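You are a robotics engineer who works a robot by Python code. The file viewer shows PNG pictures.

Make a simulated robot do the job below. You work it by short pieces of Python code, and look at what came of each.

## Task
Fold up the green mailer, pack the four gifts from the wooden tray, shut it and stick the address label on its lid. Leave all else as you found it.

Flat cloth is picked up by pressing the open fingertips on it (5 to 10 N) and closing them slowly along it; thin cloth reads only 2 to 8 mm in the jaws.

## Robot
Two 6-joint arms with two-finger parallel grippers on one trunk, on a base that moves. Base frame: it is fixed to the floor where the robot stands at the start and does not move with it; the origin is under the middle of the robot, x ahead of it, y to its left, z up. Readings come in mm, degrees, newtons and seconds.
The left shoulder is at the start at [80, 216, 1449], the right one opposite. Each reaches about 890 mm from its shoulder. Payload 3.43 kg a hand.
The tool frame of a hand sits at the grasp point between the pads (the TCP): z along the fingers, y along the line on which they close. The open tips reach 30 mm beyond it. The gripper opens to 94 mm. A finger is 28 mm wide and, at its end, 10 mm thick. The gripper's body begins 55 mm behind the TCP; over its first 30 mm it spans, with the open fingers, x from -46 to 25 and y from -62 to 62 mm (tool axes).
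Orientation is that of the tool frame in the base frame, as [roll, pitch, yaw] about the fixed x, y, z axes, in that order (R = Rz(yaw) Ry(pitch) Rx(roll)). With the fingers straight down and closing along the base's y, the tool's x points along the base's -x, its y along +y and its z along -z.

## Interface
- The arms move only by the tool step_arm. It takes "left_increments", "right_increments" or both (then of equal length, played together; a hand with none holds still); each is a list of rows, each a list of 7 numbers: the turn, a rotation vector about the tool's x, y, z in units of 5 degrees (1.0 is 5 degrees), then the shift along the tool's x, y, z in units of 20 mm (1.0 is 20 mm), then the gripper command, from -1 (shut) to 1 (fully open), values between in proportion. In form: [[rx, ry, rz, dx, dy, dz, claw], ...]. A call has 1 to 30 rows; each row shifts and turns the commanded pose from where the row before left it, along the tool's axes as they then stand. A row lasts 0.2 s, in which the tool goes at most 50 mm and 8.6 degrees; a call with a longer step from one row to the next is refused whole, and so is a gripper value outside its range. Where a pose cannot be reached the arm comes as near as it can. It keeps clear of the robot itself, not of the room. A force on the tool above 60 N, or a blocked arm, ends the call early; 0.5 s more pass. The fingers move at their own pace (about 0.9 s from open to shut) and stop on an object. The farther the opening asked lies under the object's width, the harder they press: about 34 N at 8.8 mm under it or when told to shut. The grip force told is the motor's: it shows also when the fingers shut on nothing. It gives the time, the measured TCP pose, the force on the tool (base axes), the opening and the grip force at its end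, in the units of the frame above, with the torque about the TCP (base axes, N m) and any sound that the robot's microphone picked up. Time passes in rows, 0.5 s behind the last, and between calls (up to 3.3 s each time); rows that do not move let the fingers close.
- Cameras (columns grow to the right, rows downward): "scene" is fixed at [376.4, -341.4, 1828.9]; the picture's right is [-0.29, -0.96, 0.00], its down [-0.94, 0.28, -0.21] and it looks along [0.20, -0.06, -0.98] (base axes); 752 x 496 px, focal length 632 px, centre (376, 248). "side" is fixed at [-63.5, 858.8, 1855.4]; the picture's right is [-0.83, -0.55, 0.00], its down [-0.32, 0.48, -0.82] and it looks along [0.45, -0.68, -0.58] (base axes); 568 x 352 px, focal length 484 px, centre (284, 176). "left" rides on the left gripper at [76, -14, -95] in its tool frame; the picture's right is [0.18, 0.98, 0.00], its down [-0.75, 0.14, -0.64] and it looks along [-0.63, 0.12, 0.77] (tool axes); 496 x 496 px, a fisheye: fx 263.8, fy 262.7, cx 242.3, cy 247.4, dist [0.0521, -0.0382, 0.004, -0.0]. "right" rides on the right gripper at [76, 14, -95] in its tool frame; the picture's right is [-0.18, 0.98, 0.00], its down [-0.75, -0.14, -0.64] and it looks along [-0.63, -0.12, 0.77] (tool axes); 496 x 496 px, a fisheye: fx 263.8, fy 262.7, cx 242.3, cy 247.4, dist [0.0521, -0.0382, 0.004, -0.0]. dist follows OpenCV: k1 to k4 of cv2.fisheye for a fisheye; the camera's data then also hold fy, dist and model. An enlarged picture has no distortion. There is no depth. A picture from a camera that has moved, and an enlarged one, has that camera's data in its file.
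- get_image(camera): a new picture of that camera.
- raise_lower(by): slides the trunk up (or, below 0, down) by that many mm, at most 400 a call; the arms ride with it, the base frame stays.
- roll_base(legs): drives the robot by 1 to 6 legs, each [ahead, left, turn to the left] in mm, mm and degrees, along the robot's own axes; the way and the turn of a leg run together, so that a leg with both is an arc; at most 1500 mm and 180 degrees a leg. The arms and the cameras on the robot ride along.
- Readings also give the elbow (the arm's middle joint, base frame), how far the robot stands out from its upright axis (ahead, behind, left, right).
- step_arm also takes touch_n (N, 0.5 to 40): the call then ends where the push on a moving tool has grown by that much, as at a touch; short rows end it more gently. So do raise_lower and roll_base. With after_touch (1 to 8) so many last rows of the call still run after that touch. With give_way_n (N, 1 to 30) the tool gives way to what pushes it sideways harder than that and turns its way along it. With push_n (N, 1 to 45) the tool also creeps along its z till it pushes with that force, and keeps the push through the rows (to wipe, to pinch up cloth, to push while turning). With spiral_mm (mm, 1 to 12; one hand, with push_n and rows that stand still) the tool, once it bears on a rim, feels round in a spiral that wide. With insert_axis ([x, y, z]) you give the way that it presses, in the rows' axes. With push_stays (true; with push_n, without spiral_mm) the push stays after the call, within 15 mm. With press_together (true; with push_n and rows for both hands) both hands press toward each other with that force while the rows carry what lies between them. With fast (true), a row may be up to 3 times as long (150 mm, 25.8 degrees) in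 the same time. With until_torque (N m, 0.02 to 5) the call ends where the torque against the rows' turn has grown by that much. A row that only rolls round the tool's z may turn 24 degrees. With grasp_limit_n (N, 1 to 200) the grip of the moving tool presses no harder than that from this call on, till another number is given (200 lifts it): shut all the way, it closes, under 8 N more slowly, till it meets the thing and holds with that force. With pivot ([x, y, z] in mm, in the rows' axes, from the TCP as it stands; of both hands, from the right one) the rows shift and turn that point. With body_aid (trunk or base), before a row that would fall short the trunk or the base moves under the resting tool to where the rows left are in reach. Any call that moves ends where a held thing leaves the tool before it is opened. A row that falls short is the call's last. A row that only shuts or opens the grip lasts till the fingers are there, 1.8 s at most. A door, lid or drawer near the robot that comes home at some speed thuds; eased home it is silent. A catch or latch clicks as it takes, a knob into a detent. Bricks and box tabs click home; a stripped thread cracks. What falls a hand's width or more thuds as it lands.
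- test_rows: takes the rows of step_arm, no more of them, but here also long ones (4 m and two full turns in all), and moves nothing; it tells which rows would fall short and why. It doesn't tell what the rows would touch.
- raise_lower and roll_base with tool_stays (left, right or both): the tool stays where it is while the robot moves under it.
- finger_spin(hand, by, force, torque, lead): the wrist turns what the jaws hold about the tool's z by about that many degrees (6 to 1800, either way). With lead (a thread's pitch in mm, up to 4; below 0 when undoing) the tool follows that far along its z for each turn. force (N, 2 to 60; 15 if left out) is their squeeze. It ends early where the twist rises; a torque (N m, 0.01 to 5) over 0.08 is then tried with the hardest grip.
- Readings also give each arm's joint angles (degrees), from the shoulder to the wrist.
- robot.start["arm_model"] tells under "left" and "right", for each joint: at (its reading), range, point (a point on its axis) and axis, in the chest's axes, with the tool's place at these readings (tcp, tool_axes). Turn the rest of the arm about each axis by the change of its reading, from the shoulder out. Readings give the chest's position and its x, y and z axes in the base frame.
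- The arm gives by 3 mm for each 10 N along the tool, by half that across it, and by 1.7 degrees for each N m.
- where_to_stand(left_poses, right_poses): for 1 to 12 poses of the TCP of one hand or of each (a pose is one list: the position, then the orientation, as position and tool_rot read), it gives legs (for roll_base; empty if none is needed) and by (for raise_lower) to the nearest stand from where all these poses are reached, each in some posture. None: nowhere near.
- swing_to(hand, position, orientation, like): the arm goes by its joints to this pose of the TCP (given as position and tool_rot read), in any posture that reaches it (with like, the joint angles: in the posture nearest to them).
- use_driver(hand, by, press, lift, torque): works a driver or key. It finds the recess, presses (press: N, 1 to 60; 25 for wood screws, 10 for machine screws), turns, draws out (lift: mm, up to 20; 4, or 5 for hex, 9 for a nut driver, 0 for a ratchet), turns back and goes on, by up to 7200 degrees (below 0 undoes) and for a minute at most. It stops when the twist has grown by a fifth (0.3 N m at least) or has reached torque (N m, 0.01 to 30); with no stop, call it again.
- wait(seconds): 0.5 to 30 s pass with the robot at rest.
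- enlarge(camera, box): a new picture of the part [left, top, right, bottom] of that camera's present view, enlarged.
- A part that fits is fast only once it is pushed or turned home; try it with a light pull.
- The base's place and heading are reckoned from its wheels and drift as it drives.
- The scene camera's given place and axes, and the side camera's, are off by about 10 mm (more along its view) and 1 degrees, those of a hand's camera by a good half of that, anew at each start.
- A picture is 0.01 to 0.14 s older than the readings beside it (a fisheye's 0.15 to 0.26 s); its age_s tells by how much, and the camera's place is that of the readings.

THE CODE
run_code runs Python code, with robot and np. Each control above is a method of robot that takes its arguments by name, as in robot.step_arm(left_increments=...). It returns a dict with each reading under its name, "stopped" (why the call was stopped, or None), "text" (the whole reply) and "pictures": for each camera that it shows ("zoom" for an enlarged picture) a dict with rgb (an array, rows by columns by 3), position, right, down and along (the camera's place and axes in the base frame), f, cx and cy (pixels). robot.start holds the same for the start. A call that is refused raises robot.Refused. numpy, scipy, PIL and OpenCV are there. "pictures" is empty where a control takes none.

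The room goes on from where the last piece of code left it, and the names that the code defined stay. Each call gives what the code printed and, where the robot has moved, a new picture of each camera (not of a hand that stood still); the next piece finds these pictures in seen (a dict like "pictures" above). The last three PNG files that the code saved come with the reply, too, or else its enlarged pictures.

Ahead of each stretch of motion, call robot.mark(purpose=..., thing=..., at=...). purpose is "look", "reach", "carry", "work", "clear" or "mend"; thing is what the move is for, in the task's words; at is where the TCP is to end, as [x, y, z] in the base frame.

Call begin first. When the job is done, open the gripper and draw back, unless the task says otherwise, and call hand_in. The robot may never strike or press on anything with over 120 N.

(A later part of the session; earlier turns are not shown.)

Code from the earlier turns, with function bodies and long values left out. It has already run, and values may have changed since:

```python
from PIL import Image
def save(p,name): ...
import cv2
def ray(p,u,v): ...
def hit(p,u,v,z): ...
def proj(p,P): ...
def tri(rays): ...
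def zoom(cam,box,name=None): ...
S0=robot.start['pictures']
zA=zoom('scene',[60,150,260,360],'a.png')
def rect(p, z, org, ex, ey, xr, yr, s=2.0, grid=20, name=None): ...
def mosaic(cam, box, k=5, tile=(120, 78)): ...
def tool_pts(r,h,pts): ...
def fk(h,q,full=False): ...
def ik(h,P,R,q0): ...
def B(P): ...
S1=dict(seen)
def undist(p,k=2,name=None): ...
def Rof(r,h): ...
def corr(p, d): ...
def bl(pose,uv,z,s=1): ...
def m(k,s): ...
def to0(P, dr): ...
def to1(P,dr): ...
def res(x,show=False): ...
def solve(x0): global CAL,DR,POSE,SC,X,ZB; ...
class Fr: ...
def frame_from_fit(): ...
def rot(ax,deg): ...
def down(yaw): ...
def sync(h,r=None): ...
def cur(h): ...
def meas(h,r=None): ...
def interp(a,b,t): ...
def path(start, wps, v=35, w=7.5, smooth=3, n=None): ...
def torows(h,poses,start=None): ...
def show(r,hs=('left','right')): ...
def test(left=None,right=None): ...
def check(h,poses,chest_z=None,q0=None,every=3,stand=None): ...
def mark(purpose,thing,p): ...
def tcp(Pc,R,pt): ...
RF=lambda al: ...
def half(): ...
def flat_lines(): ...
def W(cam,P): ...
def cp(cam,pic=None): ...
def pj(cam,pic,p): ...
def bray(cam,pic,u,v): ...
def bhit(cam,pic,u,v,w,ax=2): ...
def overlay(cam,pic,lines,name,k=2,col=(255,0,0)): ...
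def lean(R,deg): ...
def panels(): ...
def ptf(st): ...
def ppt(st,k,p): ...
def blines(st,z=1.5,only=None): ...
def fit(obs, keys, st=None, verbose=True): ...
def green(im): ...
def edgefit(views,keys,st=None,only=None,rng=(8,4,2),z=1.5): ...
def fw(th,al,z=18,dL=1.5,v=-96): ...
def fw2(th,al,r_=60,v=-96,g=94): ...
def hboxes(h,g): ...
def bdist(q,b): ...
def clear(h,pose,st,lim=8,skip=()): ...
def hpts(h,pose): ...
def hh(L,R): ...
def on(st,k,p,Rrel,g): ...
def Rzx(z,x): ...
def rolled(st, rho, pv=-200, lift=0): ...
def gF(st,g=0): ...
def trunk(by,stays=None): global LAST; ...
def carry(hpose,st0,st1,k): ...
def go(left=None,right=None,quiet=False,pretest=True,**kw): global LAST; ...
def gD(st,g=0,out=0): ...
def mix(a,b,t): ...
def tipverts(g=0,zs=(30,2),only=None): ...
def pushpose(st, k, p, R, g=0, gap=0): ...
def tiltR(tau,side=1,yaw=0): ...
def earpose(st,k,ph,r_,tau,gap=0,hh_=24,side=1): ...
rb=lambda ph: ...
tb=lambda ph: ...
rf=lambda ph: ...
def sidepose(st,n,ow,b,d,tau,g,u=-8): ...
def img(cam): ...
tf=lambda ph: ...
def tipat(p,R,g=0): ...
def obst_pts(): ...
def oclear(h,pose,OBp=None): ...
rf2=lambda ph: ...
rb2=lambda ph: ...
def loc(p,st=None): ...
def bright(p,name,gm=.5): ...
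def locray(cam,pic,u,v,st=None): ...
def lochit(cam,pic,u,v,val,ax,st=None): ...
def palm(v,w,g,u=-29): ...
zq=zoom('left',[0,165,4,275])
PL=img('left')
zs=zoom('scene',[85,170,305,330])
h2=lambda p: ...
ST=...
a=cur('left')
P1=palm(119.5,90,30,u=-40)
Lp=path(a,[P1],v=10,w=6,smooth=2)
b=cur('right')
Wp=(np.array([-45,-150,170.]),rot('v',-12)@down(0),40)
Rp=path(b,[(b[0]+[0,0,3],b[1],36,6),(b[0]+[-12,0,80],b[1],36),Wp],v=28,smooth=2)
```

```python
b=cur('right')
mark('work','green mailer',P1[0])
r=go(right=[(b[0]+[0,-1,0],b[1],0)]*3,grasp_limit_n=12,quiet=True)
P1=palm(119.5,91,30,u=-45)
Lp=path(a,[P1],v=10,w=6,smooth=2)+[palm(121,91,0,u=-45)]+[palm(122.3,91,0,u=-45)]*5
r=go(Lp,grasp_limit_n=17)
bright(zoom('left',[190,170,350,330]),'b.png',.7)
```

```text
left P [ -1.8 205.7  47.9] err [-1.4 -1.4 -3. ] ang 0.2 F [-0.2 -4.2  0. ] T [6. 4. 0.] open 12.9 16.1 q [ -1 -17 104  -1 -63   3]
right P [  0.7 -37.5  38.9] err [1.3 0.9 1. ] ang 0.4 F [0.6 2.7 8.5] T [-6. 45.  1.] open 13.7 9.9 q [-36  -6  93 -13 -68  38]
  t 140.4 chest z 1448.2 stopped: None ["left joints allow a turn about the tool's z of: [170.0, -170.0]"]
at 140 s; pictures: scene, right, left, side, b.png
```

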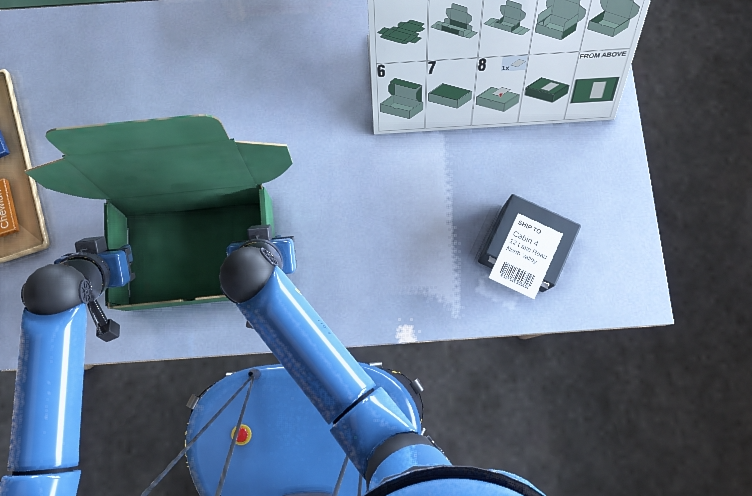

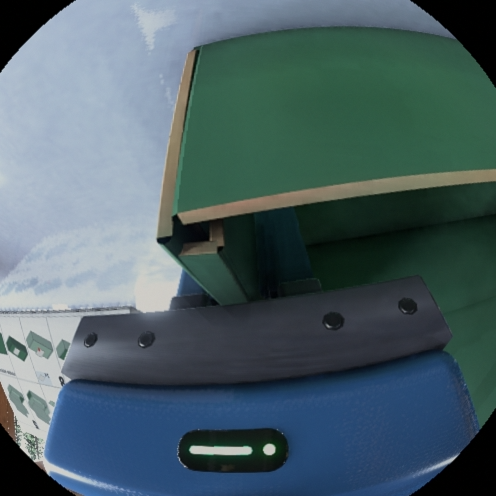

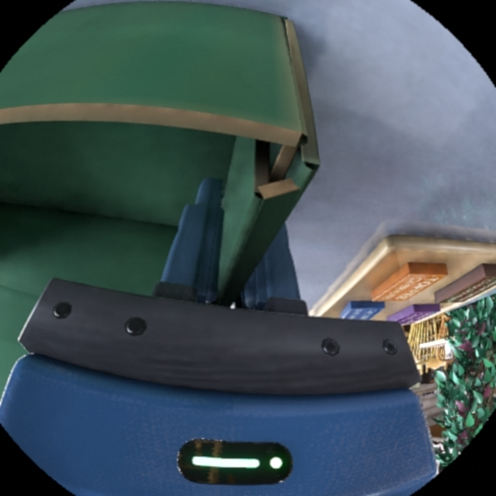

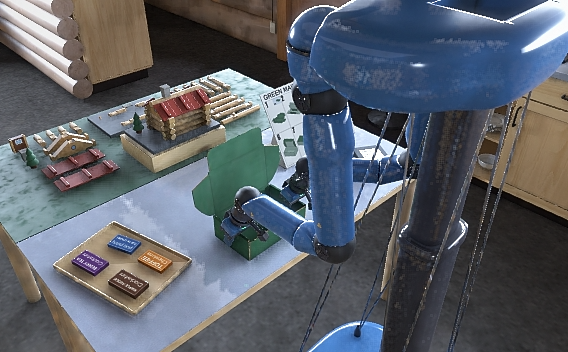

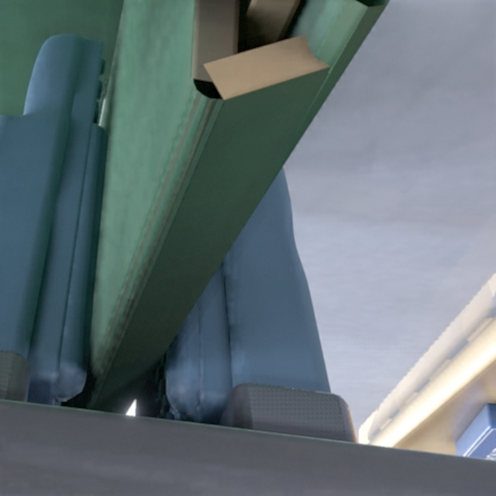

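```python
a=cur('left')
Lp=[(a[0]-[0,0,d],a[1],0) for d in np.arange(2.5,23,2.5)]
mark('work','green mailer',a[0]-[0,0,10])
r=go(Lp,touch_n=38)
bright(zoom('left',[190,110,350,270]),'b.png',.7)
```

```text
left P [  0.2 206.4  40.9] err [ 0.6 -0.7 12.5] ang 0.3 F [-4.1 -1.4 29.9] T [-1. 31.  4.] open 13.1 17.3 q [  0 -16 102  -1 -61   3]
right P [  0.6 -37.6  38.9] err [1.2 0.9 1. ] ang 0.3 F [4.7 3.1 5.5] T [-11.  53.   0.] open 13.7 9.8 q [-36  -6  92 -13 -68  38]
  t 142.6 chest z 1447.4 stopped: None ["left joints allow a turn about the tool's z of: [170.0, -170.0]"]
at 143 s; pictures: scene, left, side, b.png
```

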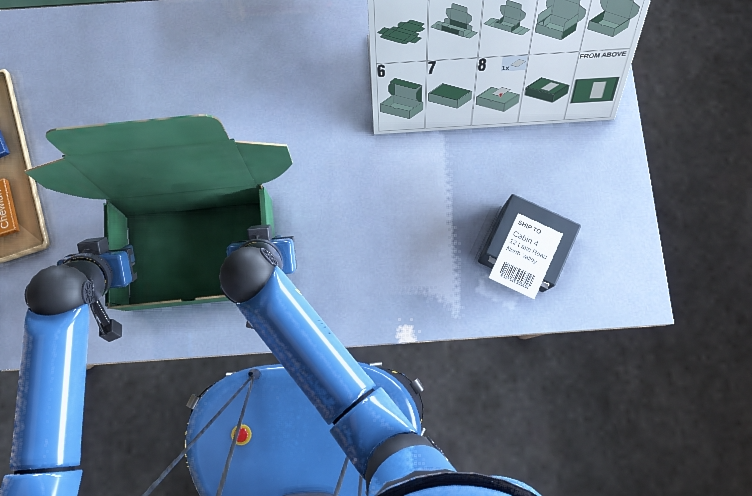

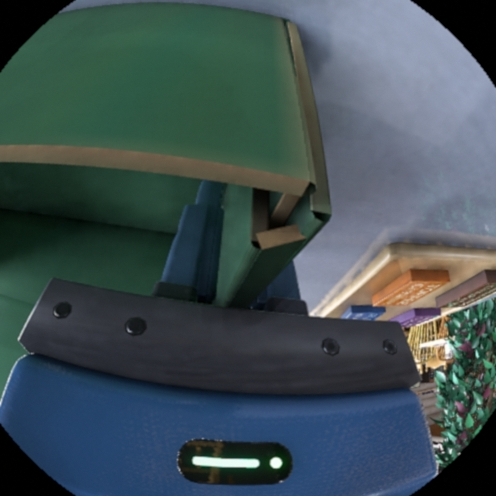

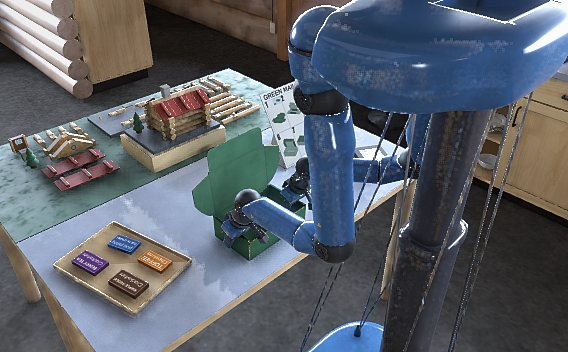

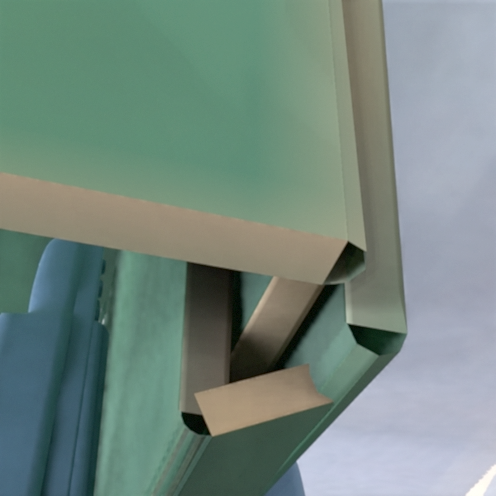

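```python
a=cur('left')
Lp=[(a[0],a[1],0)]*2+[(a[0]-[0,0,d],a[1],0) for d in (1.5,3,4,4,4)]
r=go(Lp,grasp_limit_n=10)
bright(zoom('left',[190,110,350,270]),'b.png',.7)
```

```text
left P [ -0.  206.6  36.9] err [ 0.4 -0.5 12.5] ang 0.4 F [-5.5 -1.2 33.3] T [-1. 79.  5.] open 13.6 9.4 q [  0 -16 101  -1 -62   2]
right P [ -0.4 -39.2  38. ] err [ 0.1 -0.8  0.1] ang 0.4 F [3.7 2.9 6.8] T [-10.  42.  -3.] open 13.7 10.6 q [-36  -6  92 -13 -68  38]
  t 144.6 chest z 1447.3 stopped: None ["left joints allow a turn about the tool's z of: [170.0, -170.0]", 'heard: click, click']
at 145 s; pictures: scene, left, side, b.png
```

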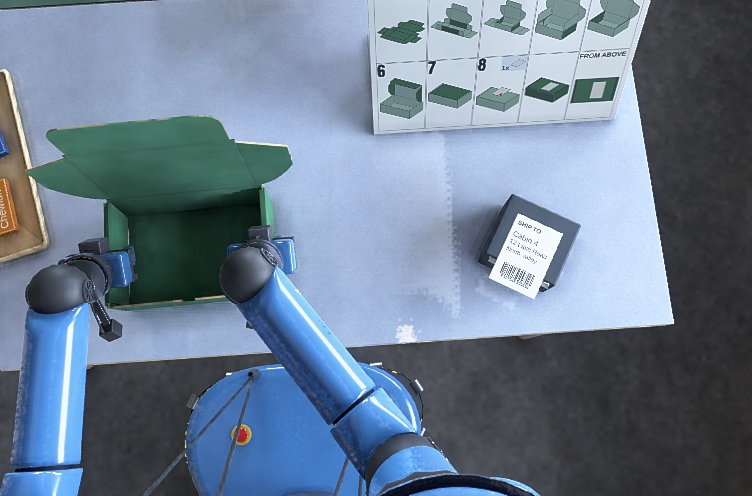

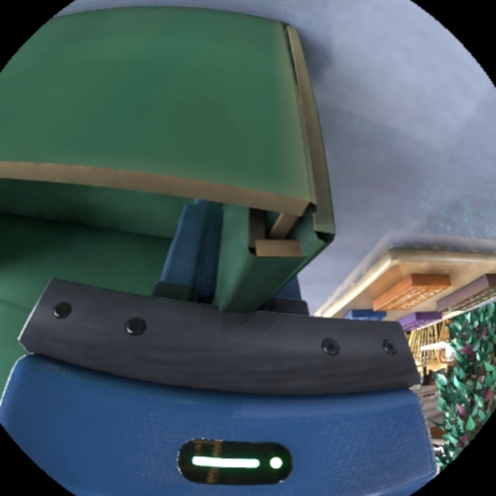

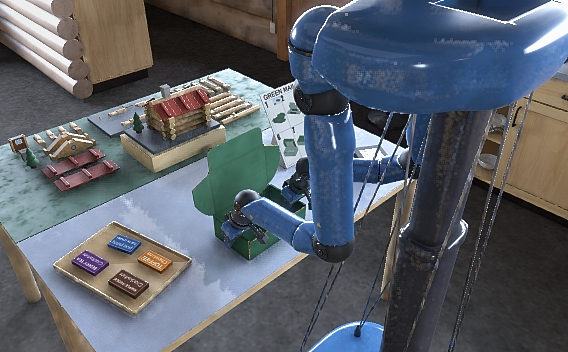

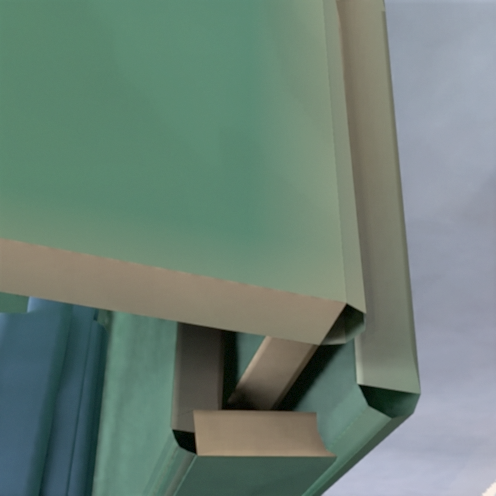

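```python
a=cur('left')
Lp=[(a[0]-[0,0,d],a[1],0) for d in (1.5,3,3.5,3.5,3.5)]
r=go(Lp,grasp_limit_n=4)
bright(zoom('left',[190,140,350,300]),'a.png',.7)
a=cur('left')
r=go([(a[0]+[0,0,d],a[1],0) for d in (5,10,14,17)])
bright(zoom('left',[190,140,350,300]),'b.png',.7)
bright(zoom('right',[130,180,290,340]),'c.png',.7)
```

```text
left P [ -1.6 207.1  36.6] err [-1.1 -0.  15.7] ang 1.2 F [-5.  -0.1 37.8] T [ -3. 133.  -3.] open 13.7 4.2 q [  0 -16 101  -1 -62   2]
right P [ -0.6 -39.3  38. ] err [-0.1 -0.9  0.1] ang 0.5 F [3.9 3.1 5. ] T [-9. 45. -5.] open 13.7 9.8 q [-36  -6  92 -13 -68  38]
  t 145.7 chest z 1447.7 stopped: None ["left joints allow a turn about the tool's z of: [170.0, -170.0]"]
left P [ -0.5 207.3  38.6] err [-0.   0.1  0.7] ang 0.6 F [-0.1 -2.8  3.5] T [-6. 39. -7.] open 14.1 5.0 q [  0 -16 102  -1 -62   2]
right P [ -0.6 -39.3  38. ] err [-0.1 -0.9  0.1] ang 0.5 F [-0.5  3.   7.3] T [-7. 38. -1.] open 13.7 9.7 q [-36  -6  93 -13 -68  38]
  t 146.8 chest z 1447.5 stopped: None ["left joints allow a turn about the tool's z of: [170.0, -170.0]"]
at 147 s; pictures: scene, side, a.png, b.png, c.png
```

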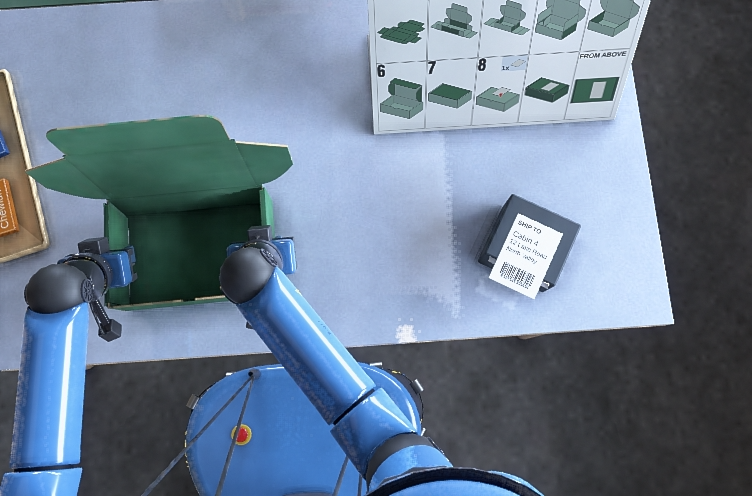

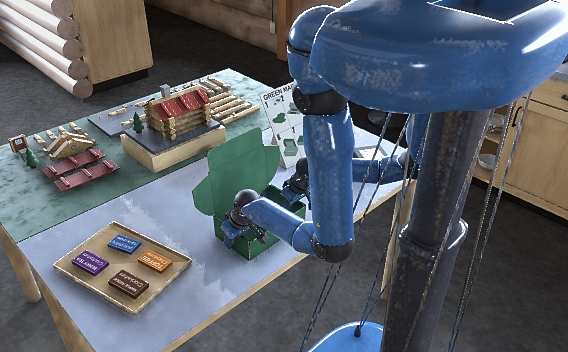

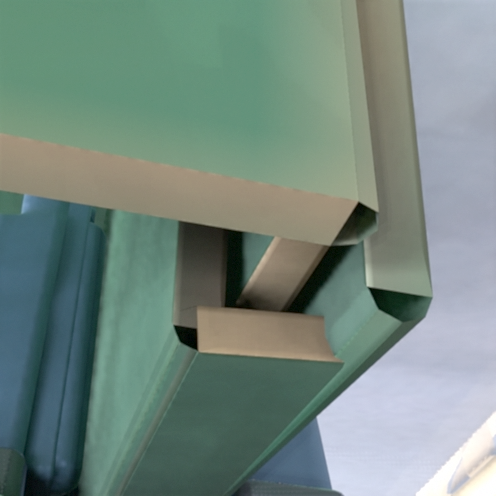

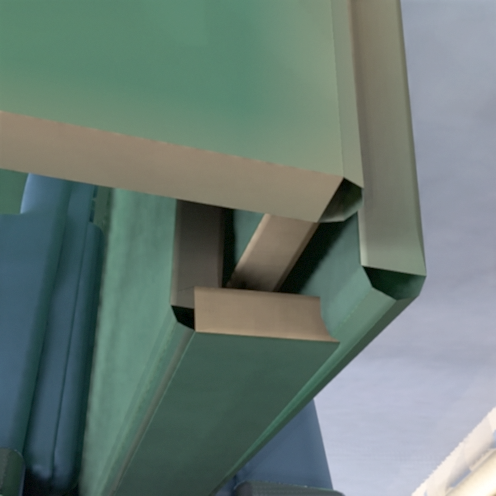

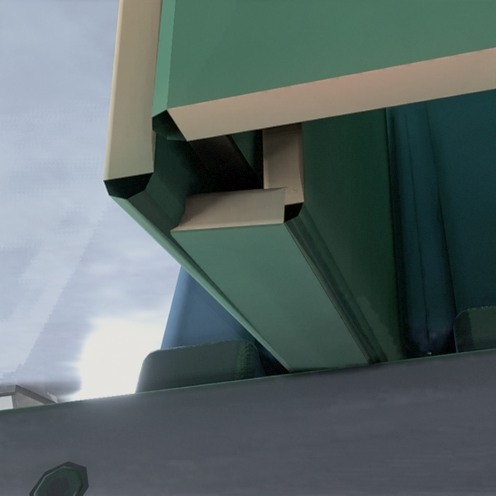

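```python
zT=zoom('side',[62,225,182,305]); Image.fromarray(cv2.resize(zT['rgb'],None,fx=2,fy=2,interpolation=cv2.INTER_CUBIC)).save('a.png')
zT2=dict(S0['scene']); Image.fromarray(cv2.resize(zA['rgb'][:300,:200],None,fx=3,fy=3,interpolation=cv2.INTER_CUBIC)).save('b.png')
Image.fromarray(cv2.resize(S1['left']['rgb'][170:320,400:496],None,fx=6,fy=6,interpolation=cv2.INTER_CUBIC)).save('c.png')
```

```text
at 147 s; pictures: a.png, b.png, c.png
```

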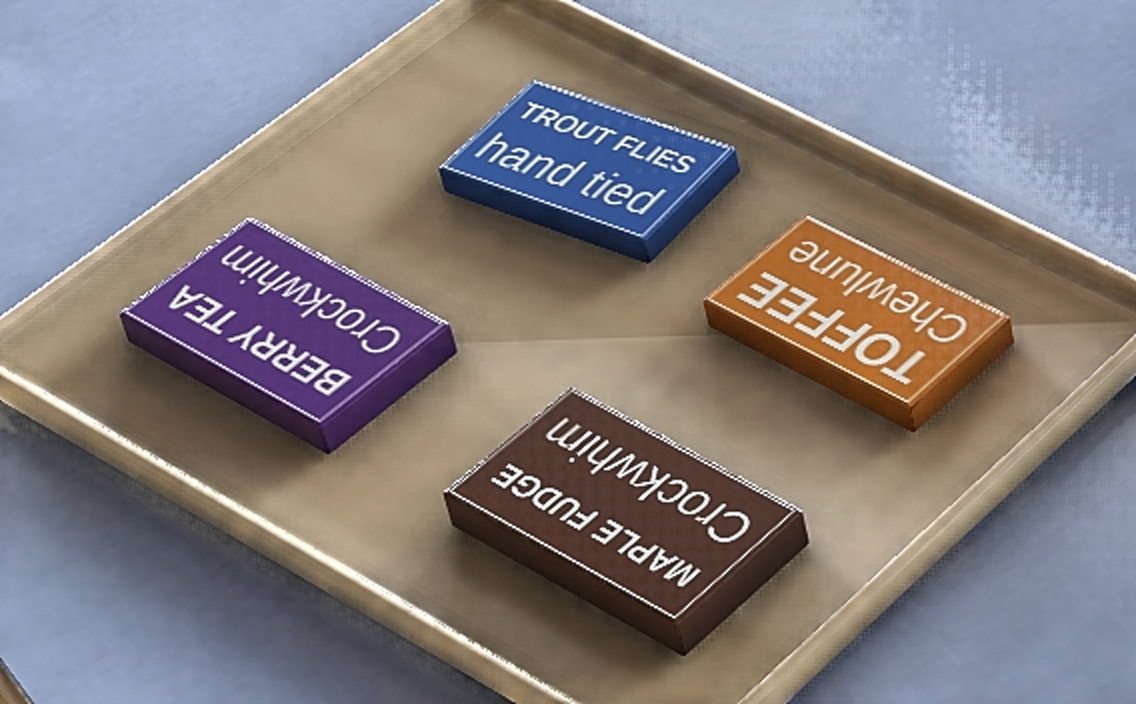

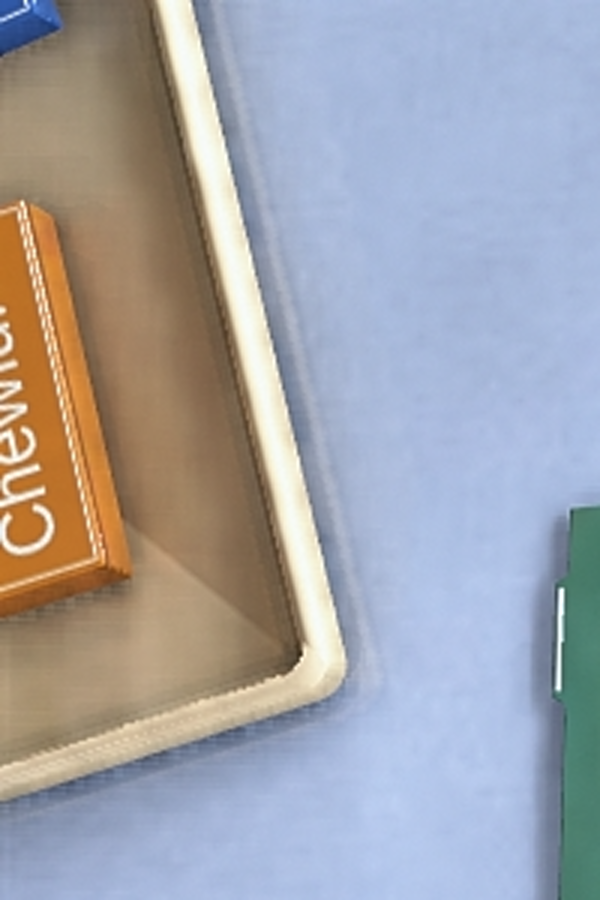

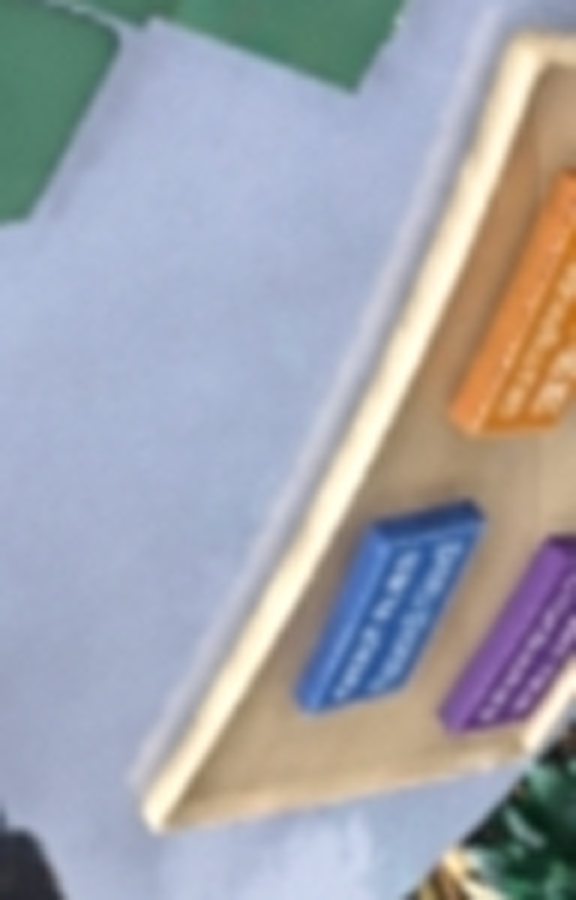

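```python
def btri(obs): return tri([bray(c,p,*uv) for c,p,uv in obs])
h3=lambda p:(p[0]/3,p[1]/3)
print('orange top near',btri([('side',zT,h2((1008,316))),('scene',zA,h3((108,568)))]))
print('orange top far',btri([('side',zT,h2((808,215))),('scene',zA,h3((27,200)))]))
print('orange bottom near',btri([('side',zT,h2((1014,343))),('scene',zA,h3((131,576)))]))
GC={'blue':[(533,80),(735,146),(645,240),(439,169)],'orange':[(808,215),(1008,316),(911,405),(704,300)],'purple':[(249,217),(451,323),(322,424),(120,313)],'brown':[(571,387),(803,512),(680,622),(444,492)]}
def giftfit(P):
    P=np.array(P); c=P.mean(0); a=(P[0]+P[3]-P[1]-P[2])/2; b=(P[3]+P[2]-P[0]-P[1])/2
    return c,np.degrees(np.arctan2(a[1],a[0])),np.linalg.norm(a),np.linalg.norm(b),np.degrees(np.arctan2(b[1],b[0]))-90
for k,v in GC.items(): print(k,giftfit([bhit('side',zT,*h2(p),21) for p in v]))
print('rim',btri([('side',zoom('side',[40,210,205,325]),(494,150)),('scene',zA,h3((328,680)))]))
```

```text
orange top near (array([ 64.3, 386.6,  17.2]), [np.float64(0.8275266146894804), np.float64(0.827526614689355)])
orange top far (array([156. , 410.1,  17. ]), [np.float64(0.11669484264540674), np.float64(0.116694842645443)])
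orange bottom near (array([ 64.4, 387. ,   5.4]), [np.float64(0.2624790688923427), np.float64(0.2624790688923648)])
blue (array([231. , 453.1,  21. ]), np.float64(23.052009153360416), np.float64(88.90477473460064), np.float64(51.37880761848946), np.float64(23.592087726658036))
orange (array([100.4, 423.6,  21. ]), np.float64(14.858585901057795), np.float64(93.5229463819981), np.float64(48.56211853540099), np.float64(15.092993472933273))
purple (array([229.6, 566.7,  21. ]), np.float64(15.345602214078449), np.float64(99.25737091011189), np.float64(54.669768943707474), np.float64(15.019020973957524))
brown (array([ 75.8, 525.1,  21. ]), np.float64(15.044016745840077), np.float64(105.1341874040912), np.float64(54.24505210542387), np.float64(14.938303259855061))
rim (array([ 35.8, 337.3,  11.6]), [np.float64(1.6118335129037116), np.float64(1.6118335129036292)])
at 147 s; pictures: 320_zoom.png
```

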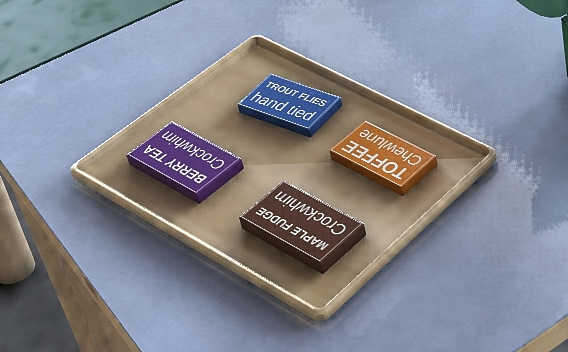

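```python
GF={k:giftfit([bhit('side',zT,*h2(p),18) for p in v]) for k,v in GC.items()}; print(GF)
sync('left');sync('right'); a=cur('left');b=cur('right')
mark('clear','green mailer',[10,235,190])
r=go([(a[0]+[0,0,2],a[1],36)]*2,[(b[0]+[0,0,2],b[1],36)]*2,grasp_limit_n=200,quiet=True)
sync('left');sync('right'); a=cur('left');b=cur('right')
def gR(yaw,tilt=9): return rot('w',yaw)@rot('v',-tilt)@down(0)
Lp=path(a,[(a[0]+[-6,0,80],a[1],40),(np.array([0,238,190.]),gR(15),76)],v=28,smooth=2)
Wp=(np.array([-50,-150,165.]),rot('u',25)@rot('v',-14)@down(0),40)
Rp=path(b,[(b[0]+[-6,0,80],b[1],36),Wp],v=28,smooth=2)
print([clear('left',p,ST,lim=4) for p in Lp],[clear('right',p,ST,lim=4) for p in Rp])
r=go(Lp,Rp)
bright(zoom('scene',[85,170,305,330]),'a.png',.6)
```

```text
{'blue': (array([234.3, 451.9,  18. ]), np.float64(23.052009153360455), np.float64(89.16209905321128), np.float64(51.52751747913439), np.float64(23.592087726657965)), 'orange': (array([103.4, 422.3,  18. ]), np.float64(14.85858590105784), np.float64(93.79363745032394), np.float64(48.70267582379984), np.float64(15.092993472933088)), 'purple': (array([232.9, 565.8,  18. ]), np.float64(15.345602214078381), np.float64(99.54465958963192), np.float64(54.82800410131322), np.float64(15.019020973957339)), 'brown': (array([ 78.6, 524.1,  18. ]), np.float64(15.044016745840125), np.float64(105.43848583145004), np.float64(54.40205797054958), np.float64(14.938303259854905))}
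[[], [], [], [], [], [], []] [[], [], [], [], [], [], [], [], []]
left P [  1.3 238.  187.9] err [ 1.3  0.  -2.1] ang 0.3 F [ 1.1 -0.4  0.6] T [-2.  1.  1.] open 76.2 0.0 q [   5   -6  122   -2 -107   10]
right P [ -51.4 -150.3  162.4] err [-1.4 -0.3 -2.6] ang 0.6 F [-0.2  0.2 -0.4] T [-4. -2. -2.] open 39.6 0.1 q [  3 -20 125  25 -90   4]
  t 150.6 chest z 1448.6 stopped: None ["left joints allow a turn about the tool's z of: [180.0, -160.0]", "right joints allow a turn about the tool's z of: [160.0, -170.0]"]
at 151 s; pictures: scene, right, left, side, a.png
```

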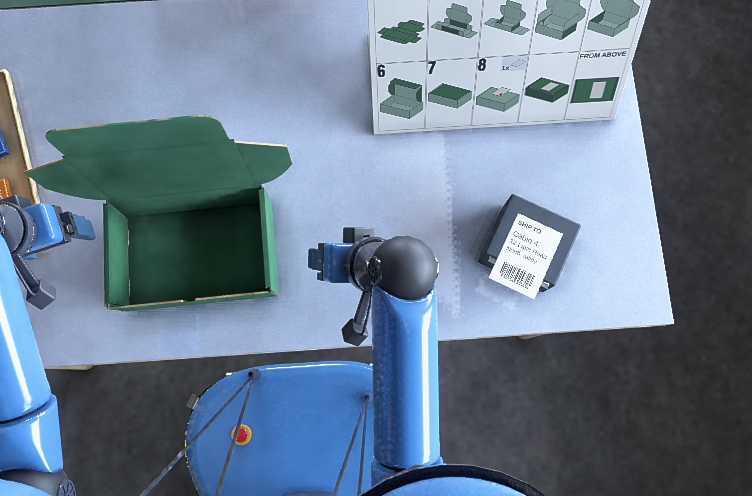

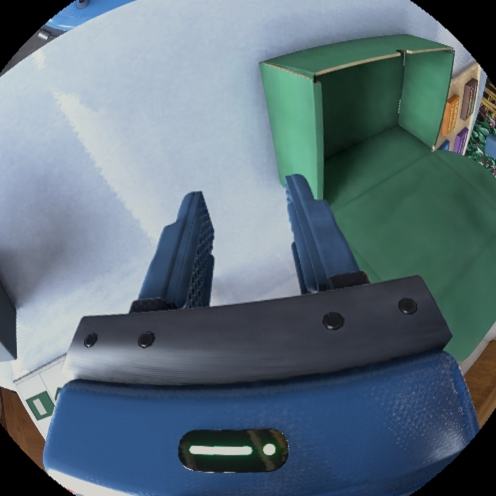

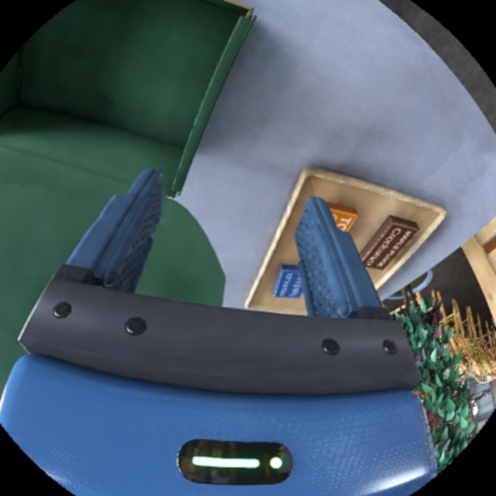

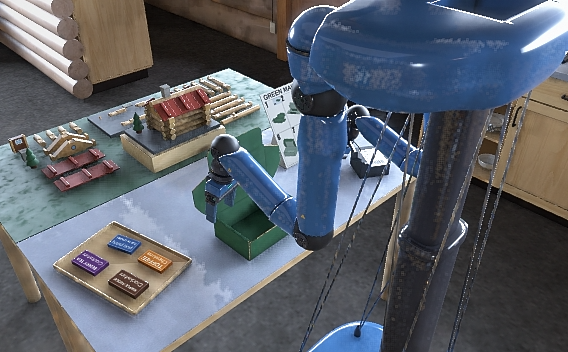

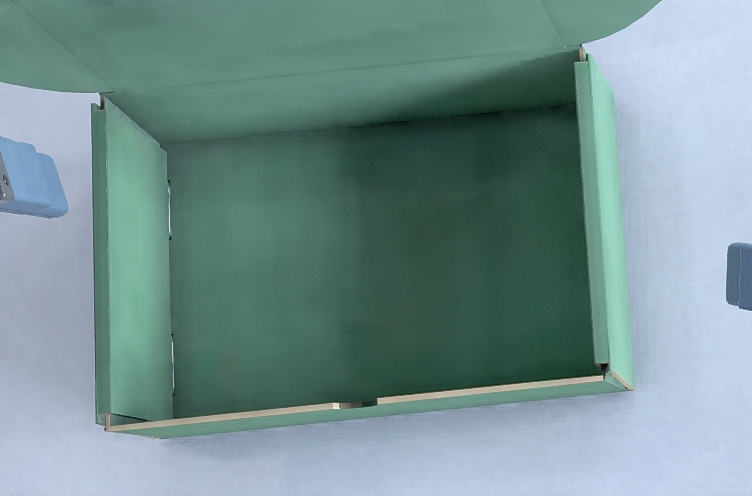

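```python
bright(zoom('right',[375,55,435,135]),'a.png',.6)
def gpose(k,dz=0,g=76,tilt=9):
    c,yaw,L,Wd,y2=GF[k]; R=gR((yaw+y2)/2,tilt)
    # lowest fingertip corner 1.5 mm over the tray floor
    tip=np.array([c[0],c[1],5.4+1.5+14*np.sin(np.radians(tilt))+dz])+rot('w',yaw)@np.array([1.5,0,0])
    return tipat(tip,R,g)
PLc=[tipat([5,40,8],gR(2)),tipat([5,40,105],gR(2)),tipat([5,130,8],gR(2)),tipat([5,130,105],gR(2)),tipat([10,330,105],gR(8))]
for sv,cz in((188,1392),):
    check('left',[gpose(k) for k in GF]+[gpose(k,60) for k in GF]+PLc,chest_z=cz,stand=(0,sv),every=1)
    check('right',[Wp],chest_z=cz,stand=(0,sv),every=1)
```

```text
0 [231. 451.  39.] q [  5.  31.  55.  -3. -77.  19.] e 0 elbow [-111.  412.  302.] wrist [202. 438. 241.]
1 [100. 422.  39.] q [  3.   7.  91.  -2. -89.  12.] e 0 elbow [-250.  398.  237.] wrist [ 69. 413. 241.]
2 [230. 565.  39.] q [ 17.  36.  46.   0. -73.  -2.] e 0 elbow [-97. 465. 322.] wrist [199. 557. 241.]
3 [ 76. 523.  39.] q [ 18.   6.  92.   0. -89.  -3.] e 0 elbow [-259.  416.  235.] wrist [ 45. 515. 241.]
4 [231. 451.  99.] q [  5.  30.  67.  -3. -89.  18.] e 0 elbow [-117.  411.  297.] wrist [202. 438. 301.]
5 [100. 422.  99.] q [  3.   8. 100.  -2. -99.  12.] e 0 elbow [-244.  398.  238.] wrist [ 69. 413. 301.]
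6 [230. 565.  99.] q [ 17.  34.  60.   0. -86.  -2.] e 0 elbow [-106.  463.  313.] wrist [199. 557. 301.]
7 [ 76. 523.  99.] q [ 18.   7. 101.   0. -99.  -3.] e 0 elbow [-253.  418.  237.] wrist [ 45. 515. 301.]
8 [ 0. 40. 38.] q [-50.  18.  76.  -7. -88.  52.] e 0 elbow [-237.  283.  258.] wrist [-32.  39. 240.]
9 [  0.  40. 135.] q [ -50.   19.   91.   -7. -105.   50.] e 0 elbow [-232.  277.  262.] wrist [-32.  39. 337.]
10 [  0. 130.  38.] q [-42.   7.  91.  -6. -91.  43.] e 0 elbow [-271.  341.  237.] wrist [-32. 129. 240.]
11 [  0. 130. 135.] q [ -42.    9.  105.   -7. -108.   41.] e 0 elbow [-259.  331.  240.] wrist [-32. 129. 337.]
12 [  5. 329. 135.] q [ -13.   -4.  121.   -3. -108.   19.] e 0 elbow [-319.  391.  228.] wrist [-26. 325. 337.]
0 [ -50. -150.  165.] q [  40.   -7.  124.   32. -115.  -22.] e 12 elbow [-336.  -33.  228.] wrist [-107. -227.  339.]
at 151 s; pictures: a.png
```

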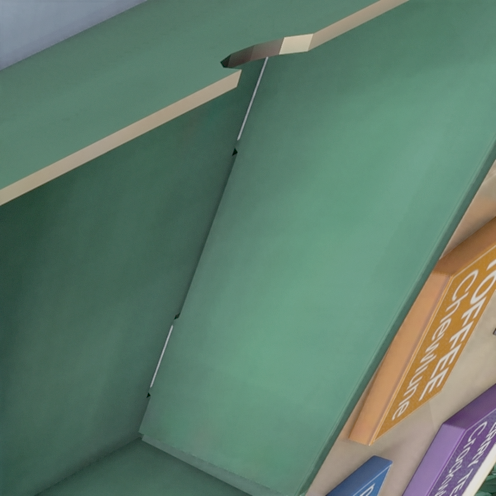

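```python
mark('reach','gifts',gpose('orange',70)[0])
r=robot.roll_base(legs=[[0,172,0]],tool_stays='right'); LAST=r; sync('left');sync('right'); show(r); print(r['robot x, y, heading'])
r=trunk(-42)
PL=img('left')
def glines(k,w=18):
    c,yaw,L,Wd,y2=GF[k]; R=rot('w',(yaw+y2)/2); return [np.array([c[0],c[1],w])+R@np.array([a*L/2,b*Wd/2,0]) for a,b in((1,1),(1,-1),(-1,-1),(-1,1),(1,1))]
overlay('left',PL,[glines(k) for k in GF]+blines(ST,z=0),'a.png')
```

```text
left P [ -0.1 409.6 188.7] err [0. 0. 0.] ang 0.0 F [ 0.3 -0.6 -0.1] T [-1.  1. -2.] open 76.2 0.1 q [   5   -6  122   -2 -107   10]
right P [ -53.  -151.2  162.3] err [0. 0. 0.] ang 0.0 F [-0.1 -0.   0. ] T [ 5. -3.  1.] open 39.6 0.0 q [  39   -9  116   30 -109  -26]
  t 154.7 chest z 1448.0 stopped: None []
[277.6, 57.4, -12.9]
left P [ -0.4 409.7 146.4] err [0. 0. 0.] ang 0.0 F [-0.4  0.3 -0.3] T [ 2. -2. -1.] open 76.2 0.0 q [   5   -6  122   -2 -107   10]
right P [ -52.  -151.5  120.9] err [0. 0. 0.] ang 0.0 F [0.2 0.4 0.6] T [-0.  2.  3.] open 39.6 0.1 q [  39   -9  116   30 -108  -26]
  t 155.9 chest z 1406.7 stopped: None []
at 156 s; pictures: scene, right, left, side, a.png
```

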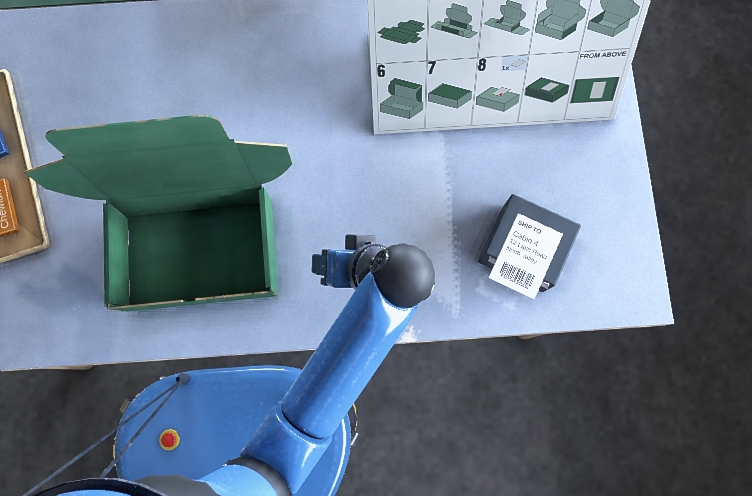

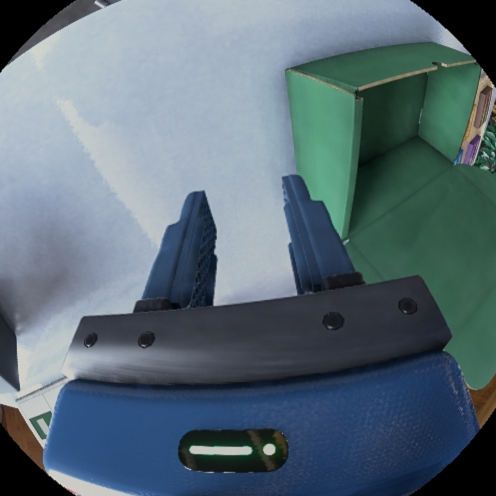

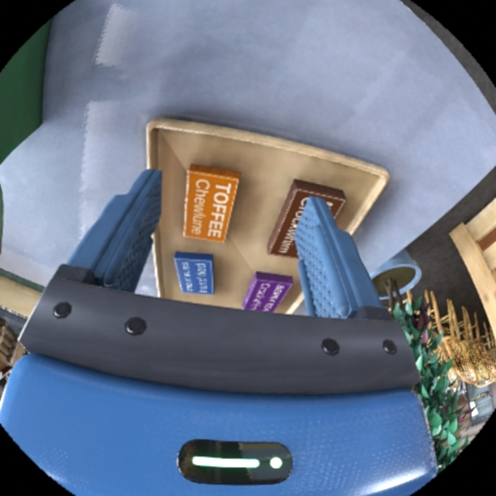

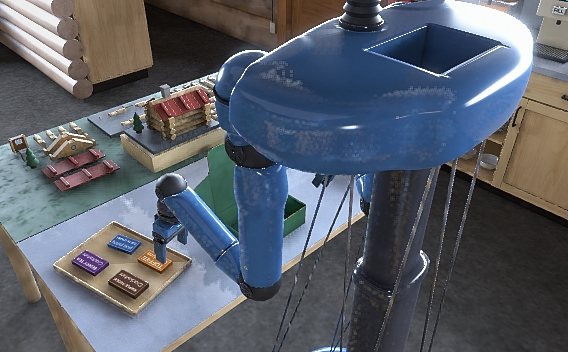

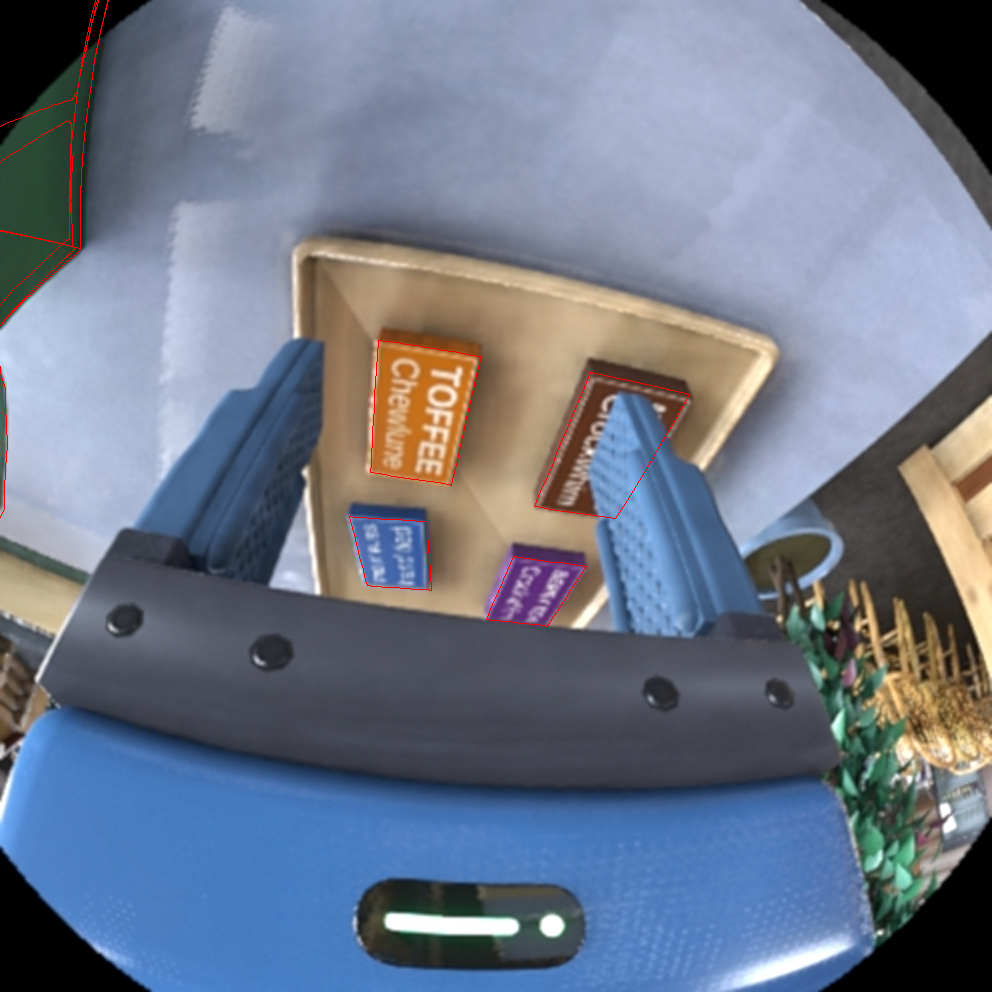

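```python
def pick(k,via=()):
    G=gpose(k); A=gpose(k,38)
    Lp=path(cur('left'),list(via)+[A,G+(14,)],v=42,smooth=2)
    mark('reach','gift '+k,G[0])
    r=go(Lp,quiet=True)
    r=go([(G[0],G[1],0)]*3,grasp_limit_n=20); return r
def place(k,lv,wb,lu=8):
    c=cur('left'); G=gpose(k); tipw=(G[0]+30*G[1][:,2])[2]-5.4
    R=gR(ST['yaw']); p=loc([lu+1.5,lv,0]); 
    T=lambda w: tipat([p[0],p[1],w+tipw],R)
    hi=104
    wps=[(c[0]+[0,0,34],c[1],0,24),tipat([min(c[0][0],30),345,hi+tipw],gR(8)),tipat([p[0],240,hi+tipw],R),T(hi),T(wb+7)+(26,)]
    Lp=path(c,wps,v=44,smooth=3)
    bad=[(np.round(q[0]),clear('left',(q[0],q[1],55),ST,lim=6)) for q in Lp]; print([b for b in bad if b[1]])
    mark('carry','gift '+k,T(wb)[0])
    r=go(Lp,quiet=True)
    assert not r.get('short') and r['left_opening']>40
    r=go([T(wb+d) for d in(4,1.5,-.5,-2.5)],touch_n=3)
    print('gift bottom at',meas('left')[0][2]-T(0)[0][2])
    return r
r=pick('brown')
assert 48<r['left_opening']<60
r=place('brown',-45,3)
```

```text
left P [ 75.3 523.7  37.8] err [-0.3  0.4 -0.9] ang 0.4 F [0.  0.3 0.8] T [ 2. -1. -1.] open 55.8 19.3 q [ 20   7  88   1 -86  -5]
right P [ -52.  -151.4  120.6] err [ 0.1  0.1 -0.3] ang 0.0 F [0.3 0.3 0. ] T [-2. -0.  1.] open 39.6 0.1 q [  39  -10  116   30 -108  -26]
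  t 159.6 chest z 1406.7 stopped: None ["left joints allow a turn about the tool's z of: [160.0, -170.0]"]
[]
left P [11.8 40.7 35.3] err [0. 0. 0.] ang 0.0 F [-0.2 -0.  -1. ] T [ 1. -3. -1.] open 55.8 19.4 q [-48  17  74  -7 -85  50]
right P [ -51.8 -151.5  120.4] err [ 0.2  0.  -0.5] ang 0.0 F [ 0.5 -0.2 -0.3] T [ 1. -1. -3.] open 39.6 0.0 q [  39  -10  116   30 -108  -26]
  t 165.3 chest z 1406.6 stopped: stopped in row 4 (left hand): the force on the tool changed by as much as was asked; the commanded pose now lies on the row's line, as far along as the tool got ["left joints allow a turn about the tool's z of: [220.0, -120.0]", "stopped in row 4 (left hand): the force on the tool changed by as much as was asked; the commanded pose now lies on the row's line, as far along as the tool got"]
gift bottom at 1.979267271582593
at 165 s; pictures: scene, left, side
```

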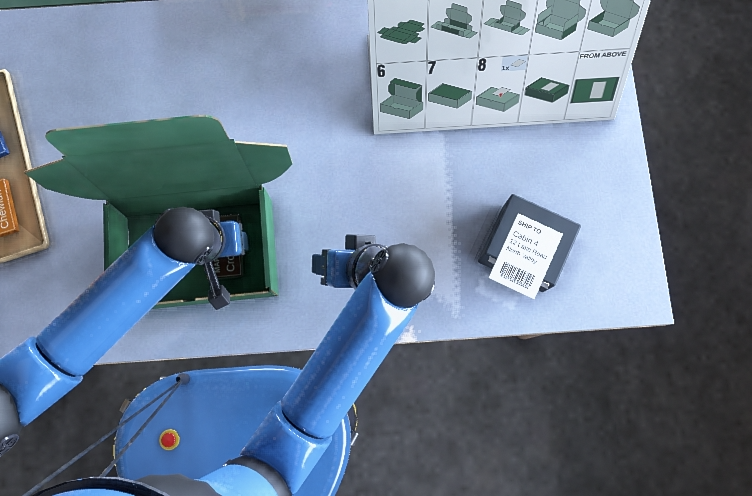

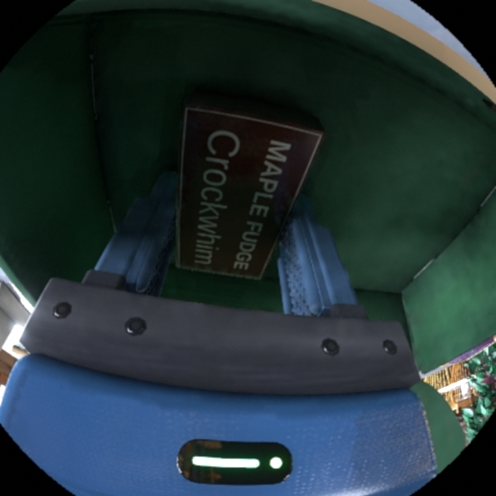

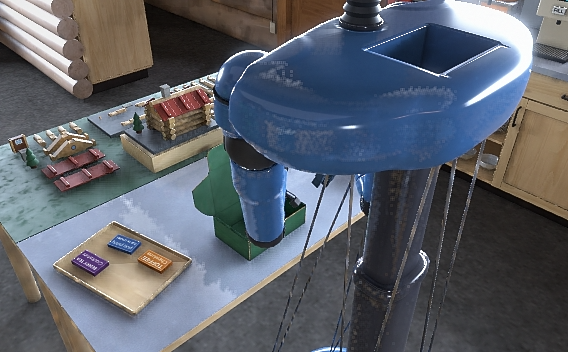

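```python
def release():
    c=cur('left'); mark('clear','gift',c[0]+[0,0,95])
    go([(c[0],c[1],72)]*2,quiet=True); c=cur('left')
    return [(np.array([c[0][0]-6,c[0][1],132.]),c[1],72,34),(np.array([c[0][0]-6,240,134.]),c[1],76),(np.array([30,350,128.]),gR(10),76)]
r=pick('purple',release())
assert 48<r['left_opening']<60
r=place('purple',45,3)
```

```text
left P [229.9 566.9  39. ] err [0.  2.  0.3] ang 0.5 F [ 0.4 -0.4  1.1] T [ 0. -1. -3.] open 54.5 17.4 q [ 19  39  38   0 -68  -4]
right P [ -52.  -151.4  120.5] err [ 0.1  0.1 -0.4] ang 0.0 F [-0.9 -0.4 -0.5] T [-0.  2. -1.] open 39.6 0.0 q [  39  -10  116   30 -108  -26]
  t 172.9 chest z 1406.7 stopped: None ["left joints allow a turn about the tool's z of: [160.0, -170.0]"]
[]
left P [  5.3 132.2  37.2] err [0. 0. 0.] ang 0.0 F [-0.1  0.5  0.7] T [-1. -0.  0.] open 54.5 17.8 q [-39   6  89  -6 -88  41]
right P [ -51.9 -151.5  120.4] err [ 0.1  0.  -0.5] ang 0.0 F [0.3 0.1 0.9] T [1. 0. 6.] open 39.6 0.1 q [  39  -10  116   30 -108  -26]
  t 178.6 chest z 1406.6 stopped: stopped in row 4 (left hand): the force on the tool changed by as much as was asked; the commanded pose now lies on the row's line, as far along as the tool got ["left joints allow a turn about the tool's z of: [210.0, -130.0]", "stopped in row 4 (left hand): the force on the tool changed by as much as was asked; the commanded pose now lies on the row's line, as far along as the tool got"]
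gift bottom at 3.879267271582684
at 179 s; pictures: scene, left, side
```

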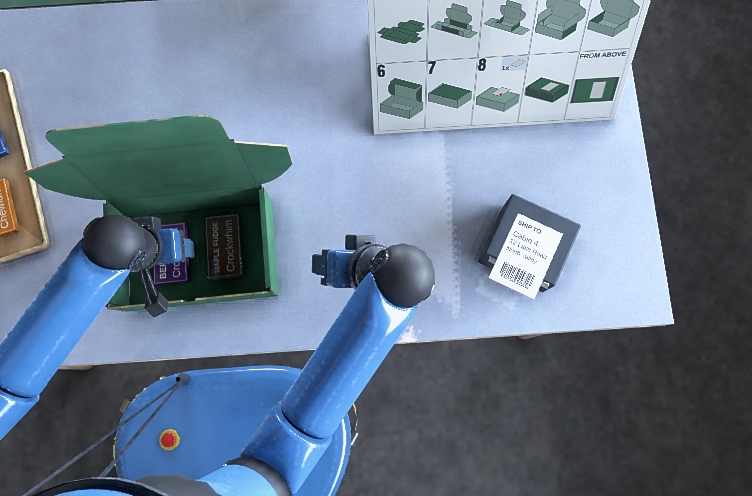

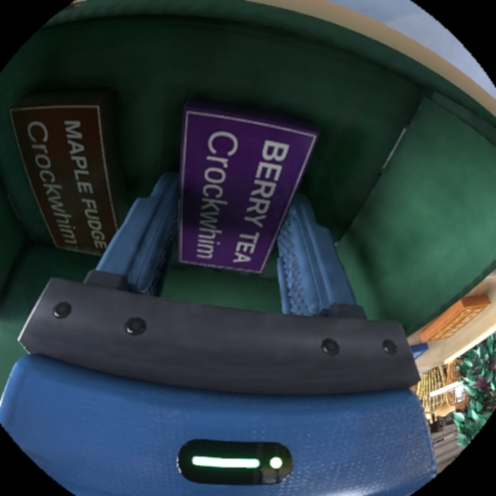

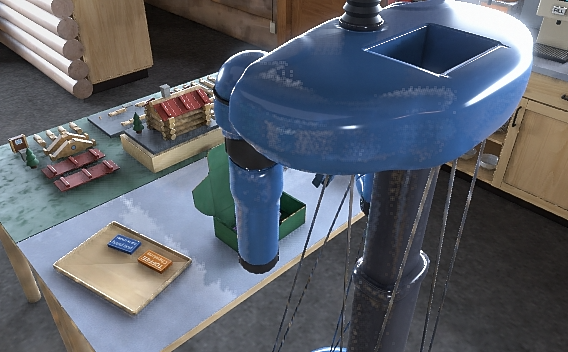

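```python
r=pick('orange',release())
assert 43<r['left_opening']<55
r=place('orange',-45,16)
```

```text
left P [102.2 419.7  38.4] err [ 1.9 -1.8 -0.3] ang 0.3 F [-0.8 -0.4  0.8] T [-4. -1. -3.] open 49.1 20.2 q [  5   7  87  -1 -86  10]
right P [ -52.  -151.4  120.6] err [ 0.1  0.1 -0.3] ang 0.0 F [-0.3 -0.3 -0.1] T [-0.  2. -3.] open 39.6 0.0 q [  39  -10  116   30 -108  -26]
  t 185.0 chest z 1406.7 stopped: None ["left joints allow a turn about the tool's z of: [180.0, -160.0]"]
[]
left P [10.2 35.5 51.2] err [0. 0. 0.] ang 0.0 F [ 0.7 -0.2  1.1] T [1. 3. 0.] open 49.1 19.9 q [-48  17  76  -7 -88  50]
right P [ -51.9 -151.4  120.5] err [ 0.2  0.1 -0.4] ang 0.0 F [-1.2 -0.2  0.4] T [ 1.  3. -2.] open 39.6 0.1 q [  39  -10  116   30 -108  -26]
  t 190.0 chest z 1406.6 stopped: stopped in row 3 (left hand): the force on the tool changed by as much as was asked; the commanded pose now lies on the row's line, as far along as the tool got ["left joints allow a turn about the tool's z of: [220.0, -120.0]", "stopped in row 3 (left hand): the force on the tool changed by as much as was asked; the commanded pose now lies on the row's line, as far along as the tool got"]
gift bottom at 17.879267271582677
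at 190 s; pictures: scene, left, side
```

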